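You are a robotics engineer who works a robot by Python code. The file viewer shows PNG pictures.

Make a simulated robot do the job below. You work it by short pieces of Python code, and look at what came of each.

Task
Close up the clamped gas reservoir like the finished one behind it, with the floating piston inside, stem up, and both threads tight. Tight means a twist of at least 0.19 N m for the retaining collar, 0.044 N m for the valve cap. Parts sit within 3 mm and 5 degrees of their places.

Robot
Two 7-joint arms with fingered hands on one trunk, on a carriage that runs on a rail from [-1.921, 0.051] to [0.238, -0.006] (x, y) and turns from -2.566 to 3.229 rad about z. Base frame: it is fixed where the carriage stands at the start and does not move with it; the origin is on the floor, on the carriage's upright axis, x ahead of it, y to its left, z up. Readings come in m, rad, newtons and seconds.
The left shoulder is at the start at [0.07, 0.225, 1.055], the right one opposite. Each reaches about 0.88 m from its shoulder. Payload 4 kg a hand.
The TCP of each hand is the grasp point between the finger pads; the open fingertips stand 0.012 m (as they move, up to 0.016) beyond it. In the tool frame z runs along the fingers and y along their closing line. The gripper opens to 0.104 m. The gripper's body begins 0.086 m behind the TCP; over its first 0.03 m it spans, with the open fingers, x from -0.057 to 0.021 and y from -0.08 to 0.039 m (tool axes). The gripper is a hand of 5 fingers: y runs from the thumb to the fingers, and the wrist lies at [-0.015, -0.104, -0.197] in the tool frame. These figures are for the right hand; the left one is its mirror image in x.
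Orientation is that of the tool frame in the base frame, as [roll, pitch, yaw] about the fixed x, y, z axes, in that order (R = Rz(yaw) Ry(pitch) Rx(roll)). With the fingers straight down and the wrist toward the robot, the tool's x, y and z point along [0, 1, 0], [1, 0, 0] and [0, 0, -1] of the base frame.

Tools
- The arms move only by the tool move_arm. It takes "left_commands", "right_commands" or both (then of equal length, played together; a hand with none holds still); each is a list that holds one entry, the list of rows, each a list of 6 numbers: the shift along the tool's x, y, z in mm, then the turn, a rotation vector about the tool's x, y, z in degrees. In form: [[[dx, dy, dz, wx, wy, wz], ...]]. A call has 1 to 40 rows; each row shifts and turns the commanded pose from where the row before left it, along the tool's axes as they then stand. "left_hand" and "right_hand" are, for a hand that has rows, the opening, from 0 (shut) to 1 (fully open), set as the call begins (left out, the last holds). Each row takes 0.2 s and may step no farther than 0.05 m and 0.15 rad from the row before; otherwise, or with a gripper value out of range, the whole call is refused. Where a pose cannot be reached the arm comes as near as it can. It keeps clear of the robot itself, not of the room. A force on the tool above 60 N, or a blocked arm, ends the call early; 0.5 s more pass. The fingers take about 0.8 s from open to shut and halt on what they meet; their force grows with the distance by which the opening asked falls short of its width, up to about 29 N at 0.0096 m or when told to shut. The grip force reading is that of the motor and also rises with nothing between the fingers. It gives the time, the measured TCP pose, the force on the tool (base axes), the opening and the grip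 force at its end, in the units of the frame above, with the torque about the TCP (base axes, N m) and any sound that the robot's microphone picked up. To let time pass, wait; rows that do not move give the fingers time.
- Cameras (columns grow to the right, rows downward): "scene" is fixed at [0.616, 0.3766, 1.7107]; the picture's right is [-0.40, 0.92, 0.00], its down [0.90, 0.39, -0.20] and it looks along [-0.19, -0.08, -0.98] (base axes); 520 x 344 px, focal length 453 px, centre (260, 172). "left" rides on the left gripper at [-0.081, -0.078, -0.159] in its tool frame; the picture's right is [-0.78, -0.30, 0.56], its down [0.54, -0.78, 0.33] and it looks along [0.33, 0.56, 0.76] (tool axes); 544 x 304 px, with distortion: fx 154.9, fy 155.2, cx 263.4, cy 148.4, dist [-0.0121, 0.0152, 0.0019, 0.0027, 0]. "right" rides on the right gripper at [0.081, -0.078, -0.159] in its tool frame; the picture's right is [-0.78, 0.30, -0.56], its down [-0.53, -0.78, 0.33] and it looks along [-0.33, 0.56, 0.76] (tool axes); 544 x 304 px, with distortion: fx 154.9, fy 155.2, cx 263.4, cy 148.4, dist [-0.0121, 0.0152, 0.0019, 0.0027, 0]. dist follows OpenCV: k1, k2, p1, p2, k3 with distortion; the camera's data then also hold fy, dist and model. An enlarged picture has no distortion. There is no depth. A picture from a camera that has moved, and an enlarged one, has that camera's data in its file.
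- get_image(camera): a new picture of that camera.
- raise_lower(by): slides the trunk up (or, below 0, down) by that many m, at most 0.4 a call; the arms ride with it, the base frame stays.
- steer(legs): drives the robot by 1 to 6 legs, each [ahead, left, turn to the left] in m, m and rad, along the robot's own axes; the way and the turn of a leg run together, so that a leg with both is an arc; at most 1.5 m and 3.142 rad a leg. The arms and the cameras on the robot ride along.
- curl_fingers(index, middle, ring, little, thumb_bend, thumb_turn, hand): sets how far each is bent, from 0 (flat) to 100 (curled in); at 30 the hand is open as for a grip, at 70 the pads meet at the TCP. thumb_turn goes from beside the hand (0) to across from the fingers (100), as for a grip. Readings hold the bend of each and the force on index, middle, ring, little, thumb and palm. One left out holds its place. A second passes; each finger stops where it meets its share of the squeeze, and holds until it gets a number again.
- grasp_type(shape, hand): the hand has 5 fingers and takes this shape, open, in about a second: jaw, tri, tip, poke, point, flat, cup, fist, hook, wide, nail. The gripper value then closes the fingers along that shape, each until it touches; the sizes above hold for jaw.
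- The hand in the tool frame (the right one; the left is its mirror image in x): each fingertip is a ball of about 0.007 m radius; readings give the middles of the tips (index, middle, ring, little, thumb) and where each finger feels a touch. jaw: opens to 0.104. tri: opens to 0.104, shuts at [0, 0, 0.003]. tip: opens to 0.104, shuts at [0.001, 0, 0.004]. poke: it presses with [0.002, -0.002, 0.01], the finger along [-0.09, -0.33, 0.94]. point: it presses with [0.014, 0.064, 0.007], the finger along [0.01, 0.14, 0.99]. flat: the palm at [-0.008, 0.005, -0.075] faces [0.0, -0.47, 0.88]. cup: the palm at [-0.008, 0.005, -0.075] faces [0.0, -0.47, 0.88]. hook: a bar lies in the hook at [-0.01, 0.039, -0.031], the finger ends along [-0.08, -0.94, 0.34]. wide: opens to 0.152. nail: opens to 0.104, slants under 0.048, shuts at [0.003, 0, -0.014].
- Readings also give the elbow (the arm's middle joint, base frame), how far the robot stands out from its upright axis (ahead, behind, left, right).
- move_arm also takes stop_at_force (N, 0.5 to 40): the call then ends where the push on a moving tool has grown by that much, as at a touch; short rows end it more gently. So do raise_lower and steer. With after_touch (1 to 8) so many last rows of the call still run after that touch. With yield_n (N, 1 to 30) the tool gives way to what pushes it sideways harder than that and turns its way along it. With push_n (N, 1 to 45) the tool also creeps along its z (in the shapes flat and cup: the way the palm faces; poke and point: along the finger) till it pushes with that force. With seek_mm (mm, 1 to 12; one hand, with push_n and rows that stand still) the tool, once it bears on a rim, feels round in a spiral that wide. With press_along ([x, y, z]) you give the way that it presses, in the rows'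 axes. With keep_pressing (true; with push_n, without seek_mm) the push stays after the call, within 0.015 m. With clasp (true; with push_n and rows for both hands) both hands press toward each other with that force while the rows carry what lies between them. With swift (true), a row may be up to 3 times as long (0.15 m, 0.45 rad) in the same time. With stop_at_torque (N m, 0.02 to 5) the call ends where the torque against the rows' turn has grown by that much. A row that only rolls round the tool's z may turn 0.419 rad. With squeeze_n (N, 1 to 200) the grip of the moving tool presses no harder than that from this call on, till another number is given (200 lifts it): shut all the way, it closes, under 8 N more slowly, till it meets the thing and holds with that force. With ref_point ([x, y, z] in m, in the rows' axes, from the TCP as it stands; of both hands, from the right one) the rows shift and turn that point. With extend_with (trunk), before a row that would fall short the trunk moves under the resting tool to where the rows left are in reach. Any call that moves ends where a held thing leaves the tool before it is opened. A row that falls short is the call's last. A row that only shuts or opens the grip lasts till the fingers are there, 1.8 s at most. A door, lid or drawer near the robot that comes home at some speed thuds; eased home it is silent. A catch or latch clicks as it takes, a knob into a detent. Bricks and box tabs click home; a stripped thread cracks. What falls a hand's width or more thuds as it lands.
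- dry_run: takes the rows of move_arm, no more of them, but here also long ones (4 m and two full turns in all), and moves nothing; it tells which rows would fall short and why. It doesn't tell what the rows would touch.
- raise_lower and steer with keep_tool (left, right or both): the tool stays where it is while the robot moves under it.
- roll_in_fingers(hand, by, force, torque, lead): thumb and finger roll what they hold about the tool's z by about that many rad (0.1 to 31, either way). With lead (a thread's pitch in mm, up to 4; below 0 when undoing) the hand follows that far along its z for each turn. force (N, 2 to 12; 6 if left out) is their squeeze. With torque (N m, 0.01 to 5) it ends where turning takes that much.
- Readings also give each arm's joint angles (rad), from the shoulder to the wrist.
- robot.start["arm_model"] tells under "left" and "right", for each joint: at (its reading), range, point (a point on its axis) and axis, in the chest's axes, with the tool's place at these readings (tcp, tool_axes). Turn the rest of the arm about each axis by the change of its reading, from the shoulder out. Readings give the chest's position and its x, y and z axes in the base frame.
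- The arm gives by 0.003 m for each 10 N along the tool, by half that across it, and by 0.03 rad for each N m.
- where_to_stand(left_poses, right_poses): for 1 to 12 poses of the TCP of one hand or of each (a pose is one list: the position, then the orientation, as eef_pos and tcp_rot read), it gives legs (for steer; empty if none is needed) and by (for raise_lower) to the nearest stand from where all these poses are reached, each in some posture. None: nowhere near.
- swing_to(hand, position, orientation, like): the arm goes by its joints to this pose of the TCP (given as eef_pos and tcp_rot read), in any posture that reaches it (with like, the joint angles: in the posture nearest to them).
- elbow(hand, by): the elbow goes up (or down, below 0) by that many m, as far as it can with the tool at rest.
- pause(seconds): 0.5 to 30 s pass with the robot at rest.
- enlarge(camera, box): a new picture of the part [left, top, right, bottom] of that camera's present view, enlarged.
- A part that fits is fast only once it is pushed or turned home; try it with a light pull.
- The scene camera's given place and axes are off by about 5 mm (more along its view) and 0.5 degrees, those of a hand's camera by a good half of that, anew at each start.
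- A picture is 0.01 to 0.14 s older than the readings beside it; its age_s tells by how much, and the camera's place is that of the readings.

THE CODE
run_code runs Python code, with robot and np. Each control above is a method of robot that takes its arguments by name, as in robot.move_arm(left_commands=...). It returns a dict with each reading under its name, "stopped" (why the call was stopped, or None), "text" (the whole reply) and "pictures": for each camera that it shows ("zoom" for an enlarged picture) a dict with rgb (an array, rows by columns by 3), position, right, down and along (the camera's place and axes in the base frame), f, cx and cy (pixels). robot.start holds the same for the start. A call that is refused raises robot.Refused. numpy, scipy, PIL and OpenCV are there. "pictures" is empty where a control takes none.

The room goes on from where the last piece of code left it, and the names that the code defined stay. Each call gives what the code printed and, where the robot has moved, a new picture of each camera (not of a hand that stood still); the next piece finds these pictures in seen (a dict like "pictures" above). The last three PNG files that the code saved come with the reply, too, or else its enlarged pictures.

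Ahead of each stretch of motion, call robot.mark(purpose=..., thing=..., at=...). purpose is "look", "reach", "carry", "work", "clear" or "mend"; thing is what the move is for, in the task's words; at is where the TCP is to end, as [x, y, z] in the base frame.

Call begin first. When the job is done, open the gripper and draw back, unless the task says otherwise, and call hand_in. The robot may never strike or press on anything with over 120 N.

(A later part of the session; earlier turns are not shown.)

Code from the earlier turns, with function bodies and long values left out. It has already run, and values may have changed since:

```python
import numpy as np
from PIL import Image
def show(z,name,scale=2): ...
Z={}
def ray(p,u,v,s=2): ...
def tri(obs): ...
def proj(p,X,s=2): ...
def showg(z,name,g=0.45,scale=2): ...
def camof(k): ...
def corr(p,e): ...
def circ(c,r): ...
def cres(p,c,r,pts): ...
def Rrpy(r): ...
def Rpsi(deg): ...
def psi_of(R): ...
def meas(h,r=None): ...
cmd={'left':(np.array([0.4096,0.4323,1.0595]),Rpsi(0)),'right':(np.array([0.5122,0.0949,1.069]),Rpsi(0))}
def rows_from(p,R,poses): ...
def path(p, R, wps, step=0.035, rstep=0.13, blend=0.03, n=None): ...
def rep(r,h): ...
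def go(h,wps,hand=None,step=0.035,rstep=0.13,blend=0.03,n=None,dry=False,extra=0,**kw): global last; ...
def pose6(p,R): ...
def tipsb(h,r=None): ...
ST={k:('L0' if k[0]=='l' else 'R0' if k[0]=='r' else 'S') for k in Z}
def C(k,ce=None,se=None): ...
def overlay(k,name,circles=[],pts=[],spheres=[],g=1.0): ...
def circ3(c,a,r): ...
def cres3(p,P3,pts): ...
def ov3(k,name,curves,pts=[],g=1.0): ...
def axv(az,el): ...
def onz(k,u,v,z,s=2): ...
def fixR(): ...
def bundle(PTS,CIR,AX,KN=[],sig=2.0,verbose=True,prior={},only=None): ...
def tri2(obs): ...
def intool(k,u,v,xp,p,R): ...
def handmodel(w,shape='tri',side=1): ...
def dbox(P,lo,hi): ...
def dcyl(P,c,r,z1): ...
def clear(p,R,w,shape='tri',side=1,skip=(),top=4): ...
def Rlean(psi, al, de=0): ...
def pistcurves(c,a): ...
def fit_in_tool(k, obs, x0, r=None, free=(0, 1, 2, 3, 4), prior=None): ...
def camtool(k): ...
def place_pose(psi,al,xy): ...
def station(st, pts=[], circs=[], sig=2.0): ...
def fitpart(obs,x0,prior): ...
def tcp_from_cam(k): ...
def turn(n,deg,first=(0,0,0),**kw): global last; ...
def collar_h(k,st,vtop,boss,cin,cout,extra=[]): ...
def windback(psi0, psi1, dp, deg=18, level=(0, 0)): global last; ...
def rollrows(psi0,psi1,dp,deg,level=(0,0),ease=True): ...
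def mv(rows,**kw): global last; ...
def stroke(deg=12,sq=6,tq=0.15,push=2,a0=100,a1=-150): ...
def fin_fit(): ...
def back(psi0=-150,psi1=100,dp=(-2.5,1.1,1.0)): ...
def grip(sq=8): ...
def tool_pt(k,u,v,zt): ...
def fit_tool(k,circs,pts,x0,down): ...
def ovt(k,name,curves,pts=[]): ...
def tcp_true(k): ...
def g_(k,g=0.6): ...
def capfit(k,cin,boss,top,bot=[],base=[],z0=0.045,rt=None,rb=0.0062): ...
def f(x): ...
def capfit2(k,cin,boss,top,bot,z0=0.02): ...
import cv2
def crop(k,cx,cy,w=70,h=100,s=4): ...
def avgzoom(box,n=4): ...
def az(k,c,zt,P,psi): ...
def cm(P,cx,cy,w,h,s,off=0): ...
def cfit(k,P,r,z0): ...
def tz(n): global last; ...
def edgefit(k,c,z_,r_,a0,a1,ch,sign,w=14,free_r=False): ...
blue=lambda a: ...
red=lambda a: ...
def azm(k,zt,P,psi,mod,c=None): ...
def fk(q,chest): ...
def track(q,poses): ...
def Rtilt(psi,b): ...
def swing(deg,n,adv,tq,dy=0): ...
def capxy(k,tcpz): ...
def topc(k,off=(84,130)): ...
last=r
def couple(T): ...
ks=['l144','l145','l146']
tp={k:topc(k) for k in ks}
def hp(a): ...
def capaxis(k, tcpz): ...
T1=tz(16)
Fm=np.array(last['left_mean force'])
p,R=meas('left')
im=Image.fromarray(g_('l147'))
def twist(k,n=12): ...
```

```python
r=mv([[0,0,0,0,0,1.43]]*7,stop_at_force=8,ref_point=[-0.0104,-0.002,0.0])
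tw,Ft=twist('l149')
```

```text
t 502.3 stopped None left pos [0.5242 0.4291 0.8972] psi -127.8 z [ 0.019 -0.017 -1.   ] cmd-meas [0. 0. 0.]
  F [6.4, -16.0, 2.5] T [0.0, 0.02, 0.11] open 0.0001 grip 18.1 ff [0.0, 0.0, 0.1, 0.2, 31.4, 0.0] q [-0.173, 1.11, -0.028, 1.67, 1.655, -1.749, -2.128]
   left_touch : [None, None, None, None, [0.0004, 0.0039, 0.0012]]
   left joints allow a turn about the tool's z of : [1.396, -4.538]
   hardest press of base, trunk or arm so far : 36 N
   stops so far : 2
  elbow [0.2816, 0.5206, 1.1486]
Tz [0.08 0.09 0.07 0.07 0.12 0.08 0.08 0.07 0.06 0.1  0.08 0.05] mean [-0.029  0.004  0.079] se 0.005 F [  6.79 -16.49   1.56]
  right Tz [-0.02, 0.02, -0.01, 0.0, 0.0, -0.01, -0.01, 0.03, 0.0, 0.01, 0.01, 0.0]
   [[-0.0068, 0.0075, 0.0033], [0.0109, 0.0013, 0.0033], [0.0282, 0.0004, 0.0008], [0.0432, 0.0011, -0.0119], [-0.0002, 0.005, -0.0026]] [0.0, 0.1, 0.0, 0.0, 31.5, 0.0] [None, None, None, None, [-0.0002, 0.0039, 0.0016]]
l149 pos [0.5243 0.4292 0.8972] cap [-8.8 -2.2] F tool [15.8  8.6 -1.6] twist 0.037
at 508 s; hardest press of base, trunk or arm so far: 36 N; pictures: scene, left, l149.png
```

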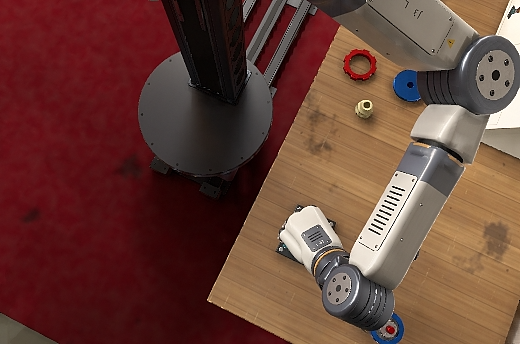

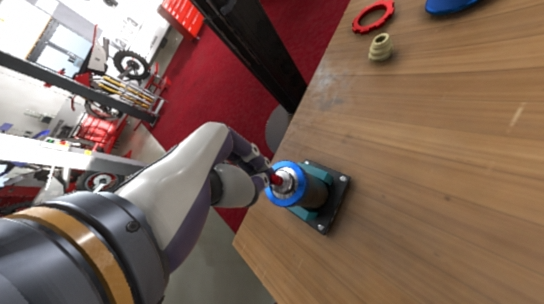

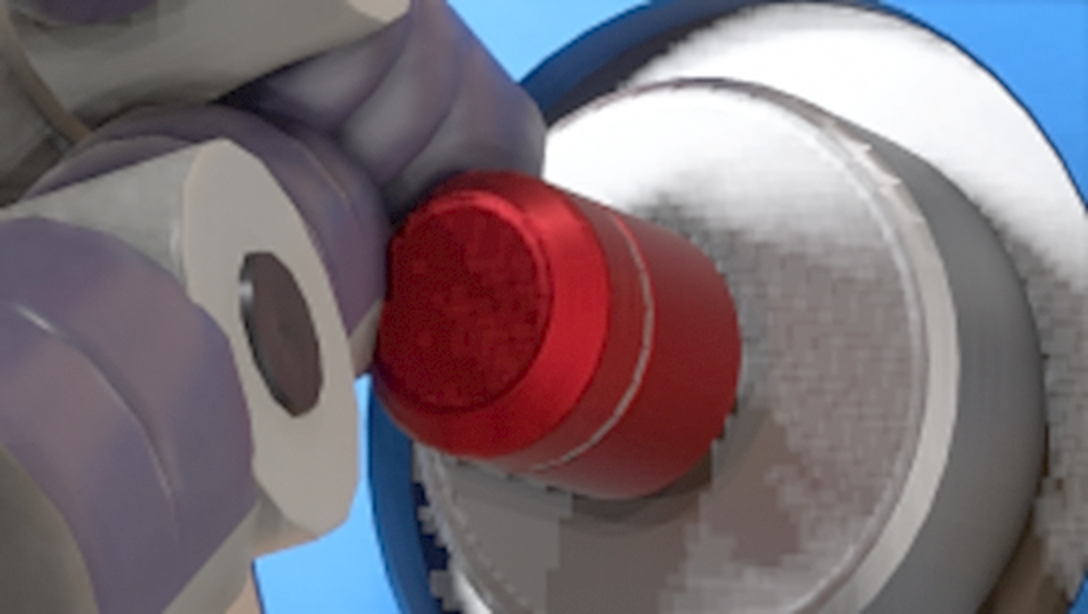

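```python
r=mv([[-0.55,-0.33,0.1,0,0,0.9]]*8,stop_at_force=11,ref_point=[-0.009,-0.002,0.0])
tw,Ft=twist('l150',14)
```

```text
t 510.4 stopped None left pos [0.5233 0.4296 0.8958] psi -135.2 z [ 0.014 -0.02  -1.   ] cmd-meas [0. 0. 0.]
  F [10.0, -23.1, 3.9] T [-0.05, -0.01, 0.12] open 0.0001 grip 17.5 ff [14.7, 0.0, 0.0, 0.0, 41.7, 0.1] q [-0.108, 1.154, -0.134, 1.669, 1.66, -1.761, -2.22]
   left_touch : [[-0.0045, 0.0054, 0.0053], None, None, None, [0.0013, 0.0035, 0.0024]]
   left joints allow a turn about the tool's z of : [1.222, -4.712]
   hardest press of base, trunk or arm so far : 36 N
   stops so far : 2
  elbow [0.2927, 0.5256, 1.1568]
Tz [0.05 0.1  0.07 0.09 0.07 0.09 0.1  0.12 0.07 0.07 0.12 0.08 0.11 0.07] mean [-0.046 -0.007  0.086] se 0.006 F [ 10.49 -23.78   2.74]
  right Tz [0.04, 0.03, 0.03, 0.0, 0.01, 0.0, 0.03, 0.02, 0.0, 0.03, 0.01, 0.04, 0.02, 0.01]
   [[-0.0061, 0.0077, 0.005], [0.0109, 0.0013, 0.0033], [0.0282, 0.0004, 0.0008], [0.0432, 0.0011, -0.0119], [0.0012, 0.0071, -0.0016]] [14.6, 0.1, 0.0, 0.0, 42.3, 0.1] [[-0.0048, 0.0046, 0.0035], None, None, None, [0.001, 0.0027, 0.0014]]
l150 pos [0.5233 0.4296 0.8958] cap [-9.1 -2.7] F tool [24.1  9.1 -1.8] twist 0.069
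at 518 s; hardest press of base, trunk or arm so far: 36 N; pictures: scene, left, l150.png
```

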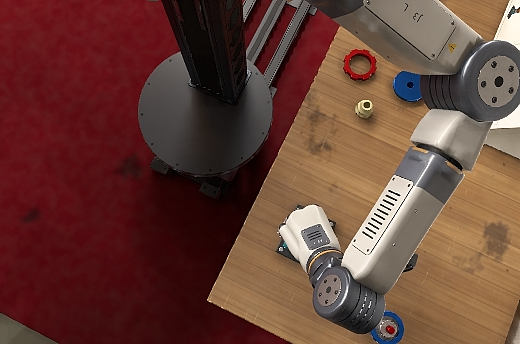

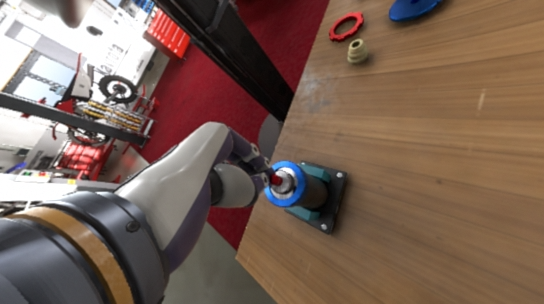

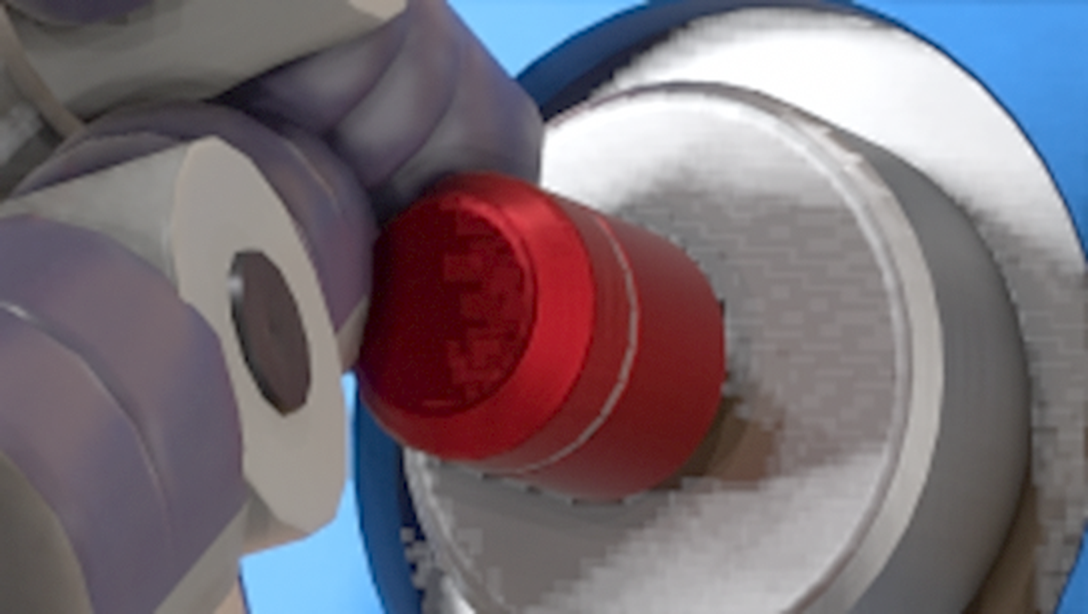

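```python
print(topc('l150'),topc('l149'),topc('l148'))
tw,Ft=twist('l151',16)
p,R=meas('left');print(topc('l151'),(tool_pt('l151',448,312,p[2]-0.8962-0.003)[:2]+[0.0011,0.0039])*1e3,capaxis('l151',p[2]))
```

```text
(np.int32(454), np.int32(302)) (np.int32(460), np.int32(300)) (np.int32(468), np.int32(272))
Tz [0.09 0.05 0.11 0.09 0.06 0.09 0.07 0.07 0.06 0.08 0.06 0.06 0.08 0.08
 0.06 0.03] mean [-0.05   0.001  0.071] se 0.005 F [ 10.53 -23.84   2.77]
  right Tz [0.01, 0.02, 0.0, 0.01, 0.01, 0.03, 0.0, -0.02, -0.04, -0.02, -0.01, 0.01, -0.02, 0.01, 0.0, -0.01]
   [[-0.0061, 0.0077, 0.005], [0.0109, 0.0013, 0.0033], [0.0282, 0.0004, 0.0008], [0.0432, 0.0011, -0.0119], [0.0012, 0.0071, -0.0016]] [14.6, 0.0, 0.0, 0.1, 42.6, 0.0] [[-0.0055, 0.0046, 0.0039], None, None, None, [0.0008, 0.0024, 0.0032]]
l151 pos [0.5233 0.4296 0.8958] cap [-9.  -2.7] F tool [23.9  9.4 -2.2] twist 0.051
(np.int32(452), np.int32(302)) [-8.6686561  -2.99106241] (array([-9.71770068, -6.87041652]), np.float64(5.761126435213193))
at 526 s; hardest press of base, trunk or arm so far: 36 N; pictures: scene, l151.png
```

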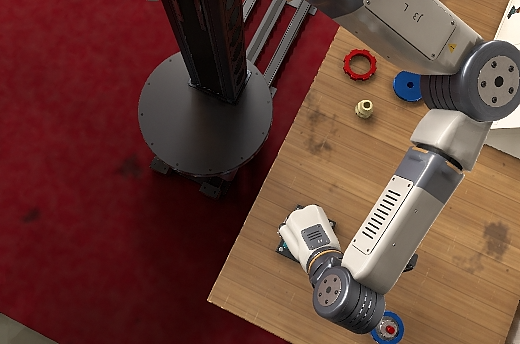

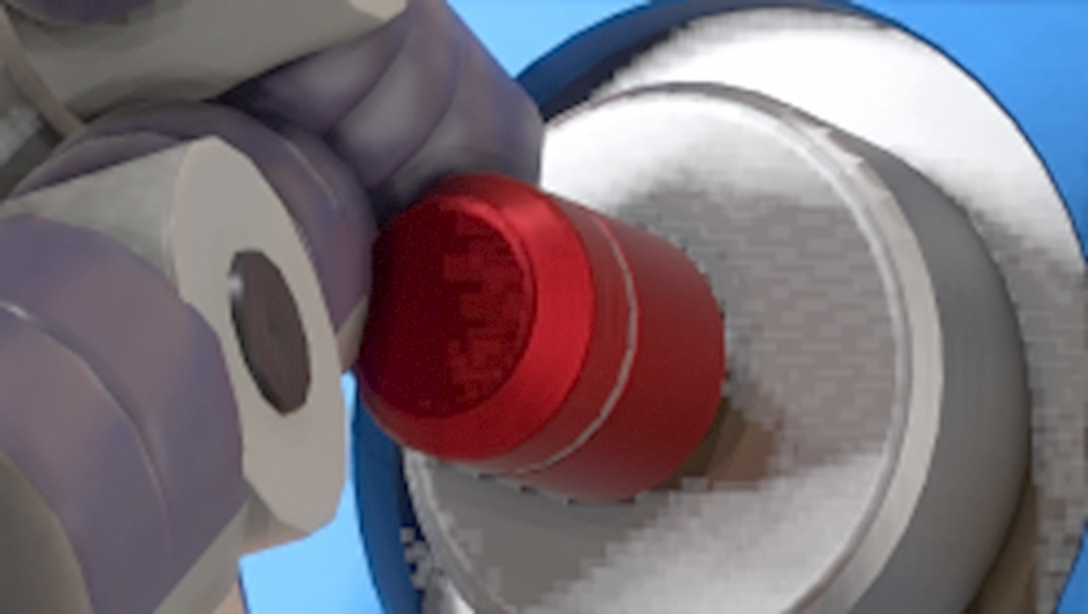

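```python
robot.mark(purpose='clear',thing='valve cap',at=[0.527,0.421,0.895])
r=mv([[1.7,1.7,0,0,0,0]]*8+[[0]*6]*2)
print(r['left_fingertips'],(meas('left')[1].T@np.array(r['left_ft_force'])).round(1))
z=robot.enlarge(camera='left',box=[262,168,310,198]); Z['l152']=showg(z,'l152.png',g=0.6); ST['l152']=r
```

```text
t 527.4 stopped stopped in row 7 (left hand): the held thing left the tool; the commanded pose is now the measured one left pos [0.5177 0.4268 0.8945] psi -135.3 z [ 0.004 -0.003 -1.   ] cmd-meas [0. 0. 0.]
  F [-2.0, -1.7, 0.0] T [-0.03, -0.05, -0.01] open 0.0001 grip 18.4 ff [0.1, 0.0, 0.1, 0.0, 0.1, 0.0] q [-0.117, 1.154, -0.138, 1.698, 1.648, -1.756, -2.185]
   left joints allow a turn about the tool's z of : [1.222, -4.712]
   hardest press of base, trunk or arm so far : 36 N
   stops so far : 2
   stopped in row 7 (left hand) : the held thing left the tool; the commanded pose is now the measured one
  elbow [0.2905, 0.5287, 1.1594]
[[-0.006, 0.0052, 0.004], [0.0109, 0.0013, 0.0033], [0.0277, 0.0042, 0.0013], [0.0428, 0.0059, -0.0115], [-0.0012, 0.0059, -0.0026]] [-0.2  2.6 -0. ]
at 527 s; hardest press of base, trunk or arm so far: 36 N; pictures: scene, right, left, l152.png
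```

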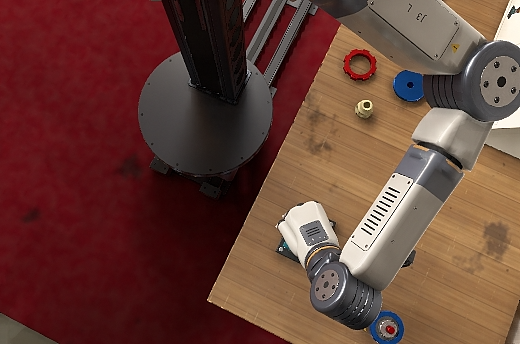

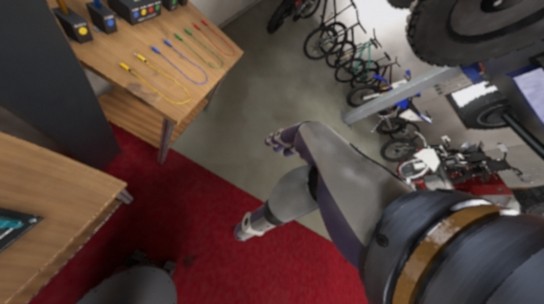

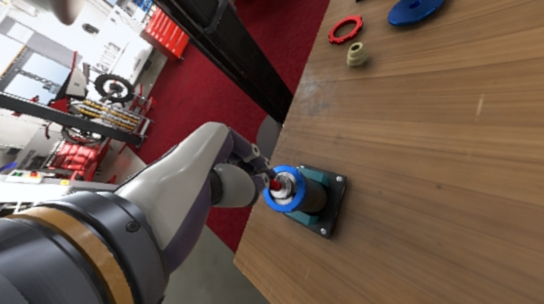

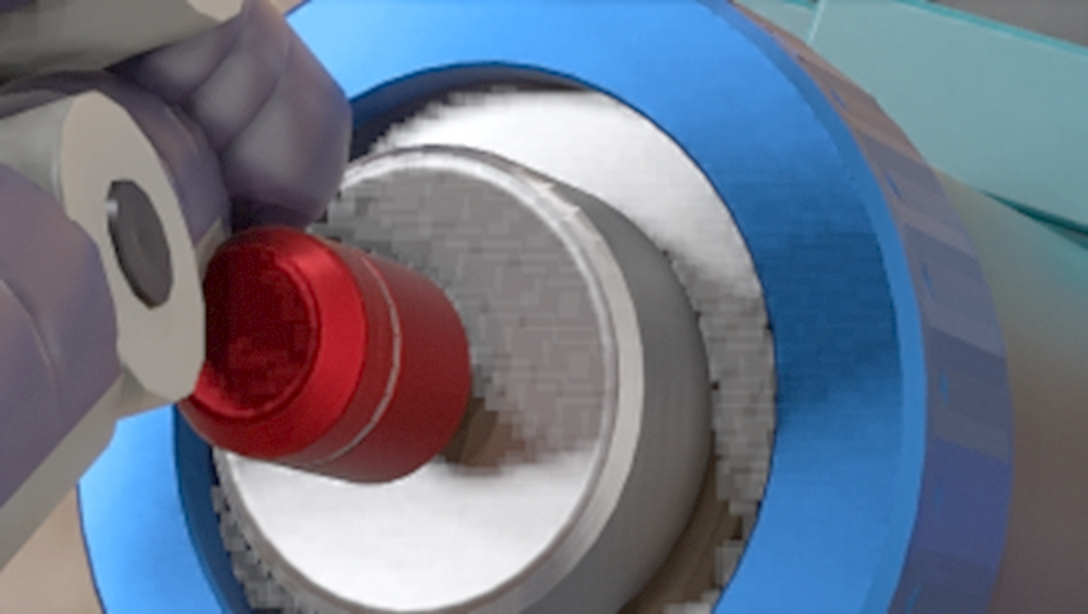

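```python
r=mv([[1,4,-0.5,0,0,0],[0.5,1,-7,0,0,0],[0,0,-10,0,0,0],[0,0,-5,0,0,0]],squeeze_n=3)
if r['left_eef_pos'][2]>0.912:
    robot.mark(purpose='mend',thing='end cap',at=[0.521,0.437,0.9])
    r=mv([[0]*6,[-0.7,-6,0,0,0,0],[-0.8,-7,2,0,0,0],[0,0,6,0,0,0],[0,0,3,0,0,0],[0]*6],left_hand=0.22)
    print(r['left_fingertips'])
Z['l153']=avgzoom([258,168,294,190],2);ST['l153']=r;Image.fromarray(g_('l153')).resize((1088,614),Image.LANCZOS).save('l153.png')
u,v=topc('l153');print(u,v,(tool_pt('l153',u,v,r['left_eef_pos'][2]-0.8962-0.003)[:2]+[0.0011,0.0039])*1e3)
```

```text
t 528.6 stopped None left pos [0.5168 0.4235 0.9174] psi -135.3 z [ 0.005 -0.004 -1.   ] cmd-meas [0. 0. 0.]
  F [-0.5, 0.2, -0.2] T [0.02, -0.03, 0.02] open 0.0001 grip 3.3 ff [0.1, 0.1, 0.0, 0.0, 0.0, 0.0] q [-0.14, 1.246, -0.141, 1.758, 1.738, -1.712, -2.154]
   left joints allow a turn about the tool's z of : [1.222, -4.538]
   hardest press of base, trunk or arm so far : 36 N
   stops so far : 2
  elbow [0.2931, 0.5386, 1.1875]
t 530.9 stopped None left pos [0.5231 0.4324 0.9046] psi -135.3 z [ 0.005 -0.004 -1.   ] cmd-meas [0. 0. 0.]
  F [-0.8, -0.9, -0.5] T [-0.01, 0.05, 0.01] open 0.0236 grip 0.1 ff [0.1, 0.1, 0.1, 0.1, 0.0, 0.1] q [-0.08, 1.208, -0.185, 1.689, 1.7, -1.738, -2.192]
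   left joints allow a turn about the tool's z of : [1.222, -4.712]
   hardest press of base, trunk or arm so far : 36 N
   stops so far : 2
  elbow [0.2985, 0.5345, 1.1769]
[[-0.0065, 0.0174, 0.0046], [0.0113, 0.0198, 0.0027], [0.0279, 0.0191, 0.0003], [0.0425, 0.0216, -0.0121], [0.0004, -0.0189, 0.0028]]
84 130 [11.02227442 19.63918529]
at 531 s; hardest press of base, trunk or arm so far: 36 N; pictures: scene, left, l153.png
```

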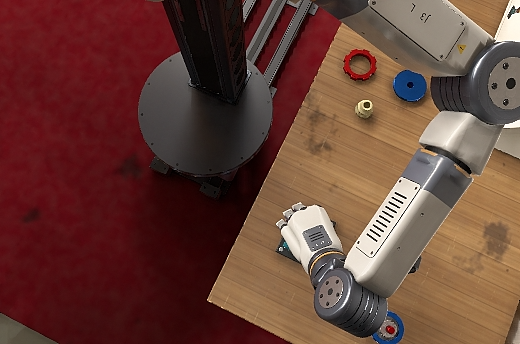

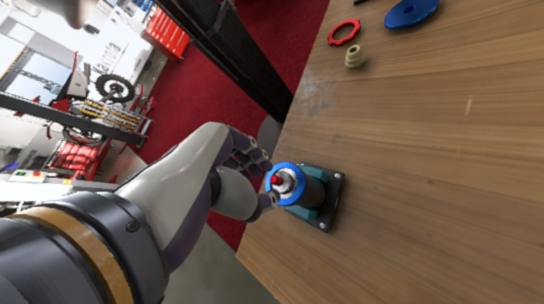

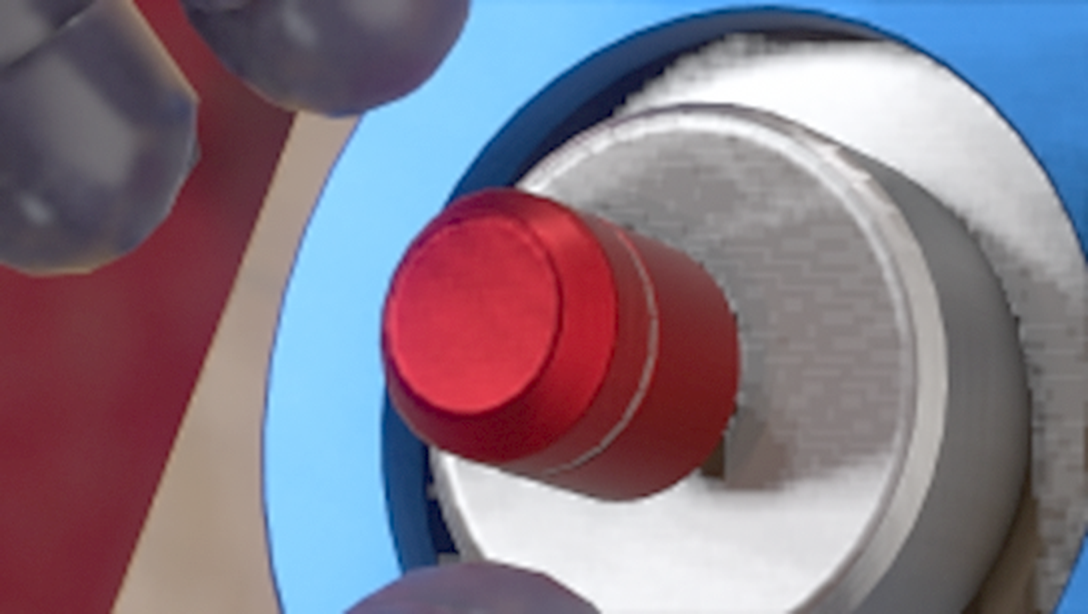

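```python
c=(tool_pt('l153',472,316,0.9046-0.8962-0.003)[:2]+[0.0011,0.0039])*1e3;print('cap in tool',c.round(1))
s=c-[-5.5,3.6]
robot.mark(purpose='mend',thing='end cap',at=[0.523,0.436,0.888])
r=mv([[float(s[0]*.6),float(s[1]*.6),1,0,0,0],[float(s[0]*.4),float(s[1]*.4),3,0,0,0],[0,0,4,0,0,0],[0,0,3,0,0,0],[0,0,2.5,0,0,0],[0,0,2,0,0,0],[0,0,2,0,0,0],[0,0,2,0,0,0],[0,0,1,0,0,0]],stop_at_force=8)
print(r['left_fingertips'])
z=robot.enlarge(camera='left',box=[250,165,298,195]); Z['l154']=showg(z,'l154.png',g=0.6); ST['l154']=r
```

```text
cap in tool [-5.7  0.2]
t 533.2 stopped None left pos [0.5259 0.4355 0.8876] psi -135.3 z [ 0.003 -0.004 -1.   ] cmd-meas [0. 0. 0.]
  F [-0.9, 1.1, 6.0] T [-0.06, 0.13, -0.02] open 0.025 grip 0.1 ff [5.9, 0.0, 0.1, 0.1, 0.1, 0.0] q [-0.049, 1.169, -0.222, 1.641, 1.662, -1.74, -2.22]
   left_touch : [[-0.0064, 0.0173, 0.01], None, None, None, None]
   left joints allow a turn about the tool's z of : [1.222, -4.712]
   heard : snap
   hardest press of base, trunk or arm so far : 36 N
   stops so far : 2
  elbow [0.2984, 0.5278, 1.1644]
[[-0.0055, 0.0181, 0.0034], [0.0113, 0.0198, 0.0027], [0.0279, 0.0191, 0.0003], [0.0425, 0.0216, -0.0121], [0.0002, -0.0202, 0.0026]]
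at 533 s; hardest press of base, trunk or arm so far: 36 N; pictures: scene, left, l154.png
```

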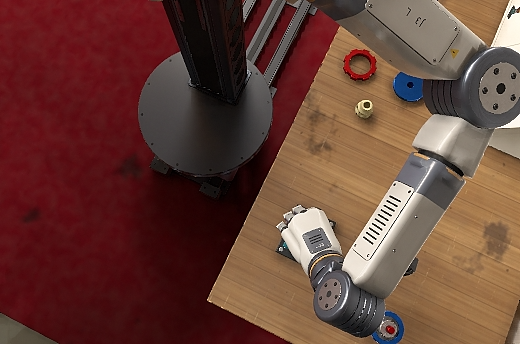

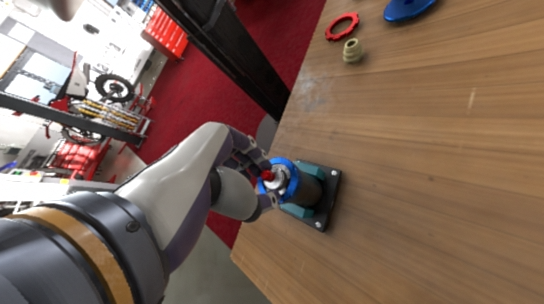

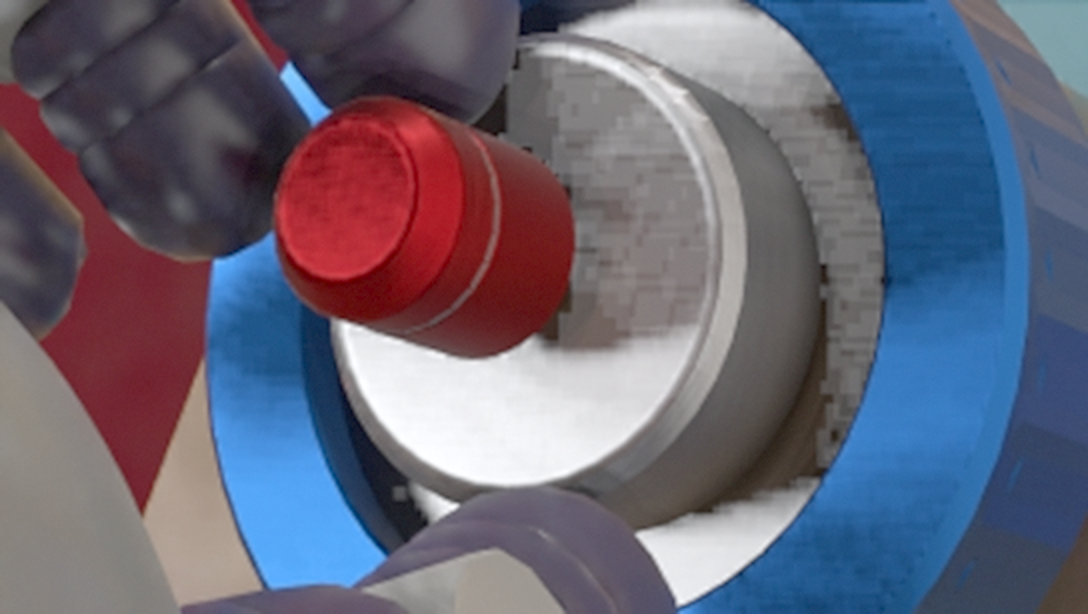

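```python
pm,Rm=meas('left');cmd['left']=(pm-[0,0,0.002],Rm)
pe=np.array([0.49,0.33,1.04])
robot.mark(purpose='clear',thing='gas reservoir',at=[0.49,0.33,1.04])
r=go('left',[(pm+[0,0,0.055],Rm),(pe,Rpsi(-85))],hand=1.0,step=0.025,rstep=0.12,blend=0.02)
print(r['left_elbow'])
z=robot.enlarge(camera='scene',box=[271,208,349,260]); Z['s155']=showg(z,'s155.png',g=0.7)
z=robot.enlarge(camera='scene',box=[345,292,423,344]); Z['s156']=showg(z,'s156.png',g=0.7)
```

```text
t 535.9 stopped None left pos [0.493  0.331  1.0403] psi -85.0 z [ 0.004 -0.002 -1.   ] cmd-meas [-3.  -1.  -0.3]
  F [0.9, 0.4, 0.7] T [-0.04, 0.01, 0.03] open 0.1041 grip 0.0 ff [0.1, 0.0, 0.0, 0.1, 0.0, 0.0] q [-0.684, 1.028, 0.735, 2.292, 1.824, -1.531, -1.101]
   left joints allow a turn about the tool's z of : [2.793, -0.698]
   hardest press of base, trunk or arm so far : 36 N
   stops so far : 2
[0.1928, 0.5158, 1.1634]
at 536 s; hardest press of base, trunk or arm so far: 36 N; pictures: scene, left, s155.png, s156.png
```

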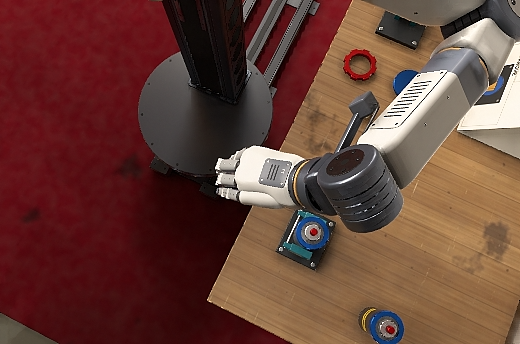

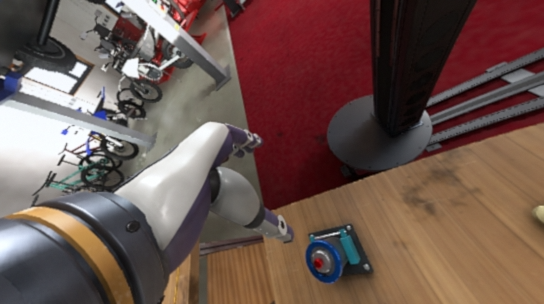

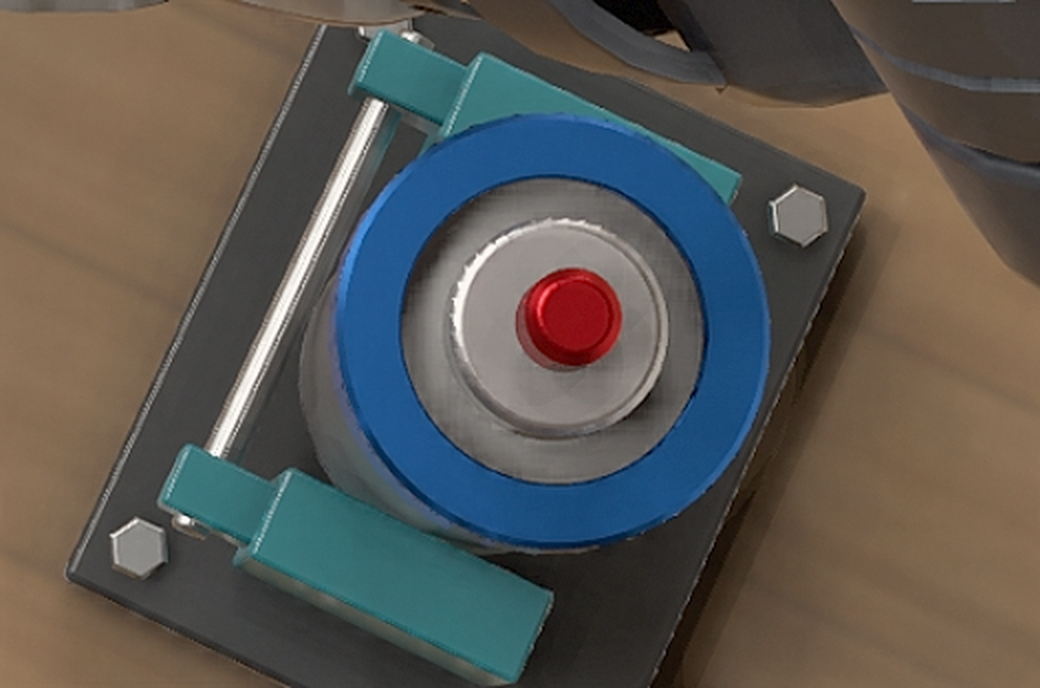

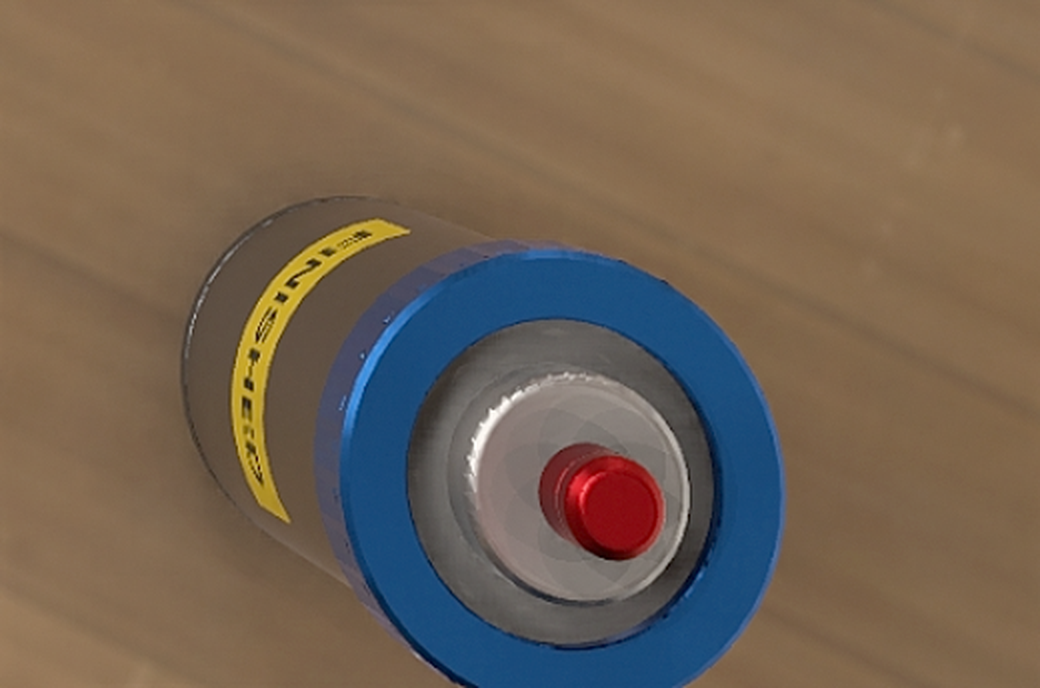

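```python
a=robot.enlarge(camera='scene',box=[283,208,349,252])['pictures']['zoom']['rgb'];b=Z['s128']['rgb']
Image.fromarray(np.hstack([b,a,((a.astype(int)+b)//2).astype(np.uint8)])).save('cmp.png')
s0=robot.start['pictures']['scene']['rgb'];s1=robot.get_image(camera='scene')['pictures']['scene']['rgb']
Image.fromarray(np.hstack([s0,s1])).resize((1560,516),Image.LANCZOS).save('cmp2.png')
z=robot.enlarge(camera='left',box=[296,238,380,290]);showg(z,'l157.png',g=0.7)
```

```text
at 536 s; hardest press of base, trunk or arm so far: 36 N; pictures: cmp.png, cmp2.png, l157.png
```

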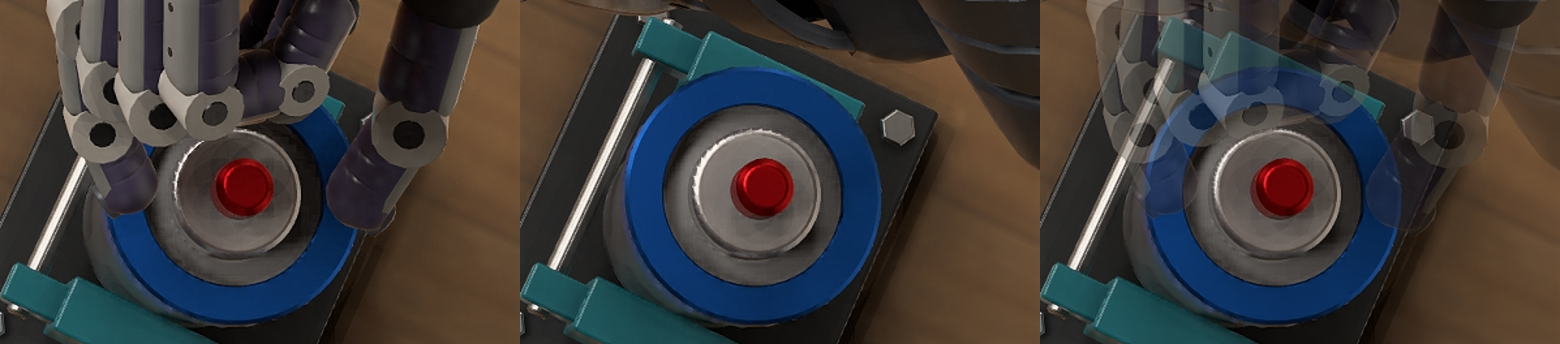

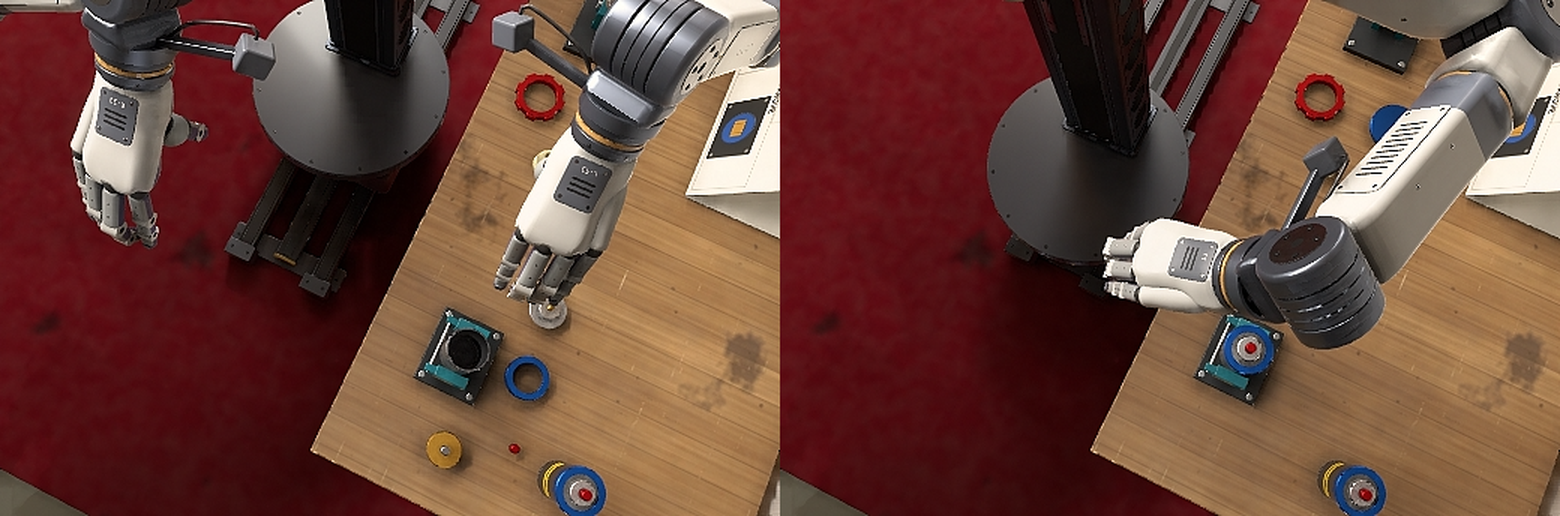

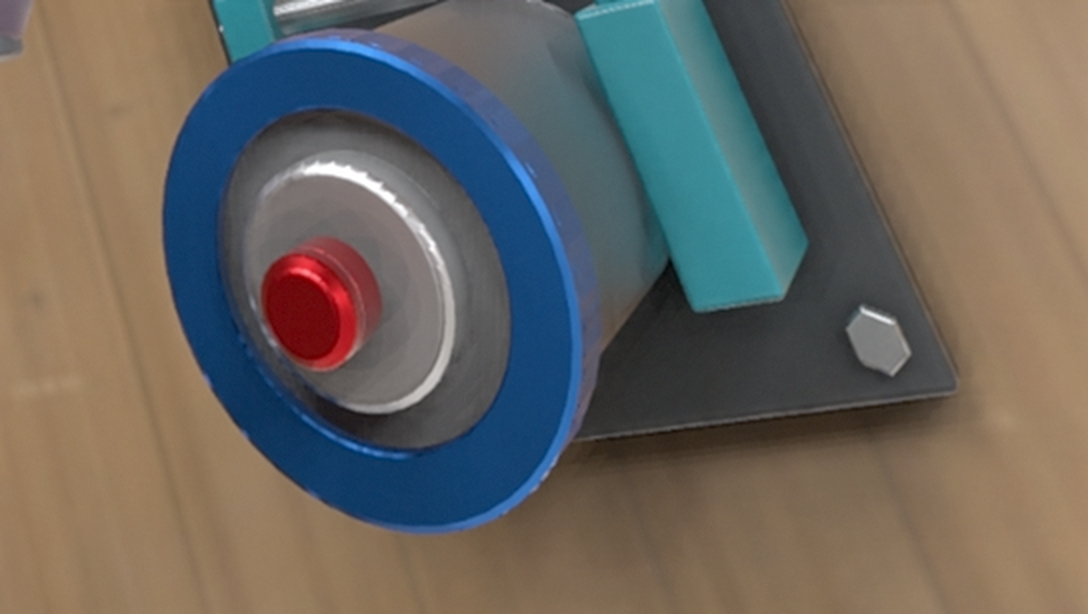

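Request:
hand_in()

```text
Handed in.
```

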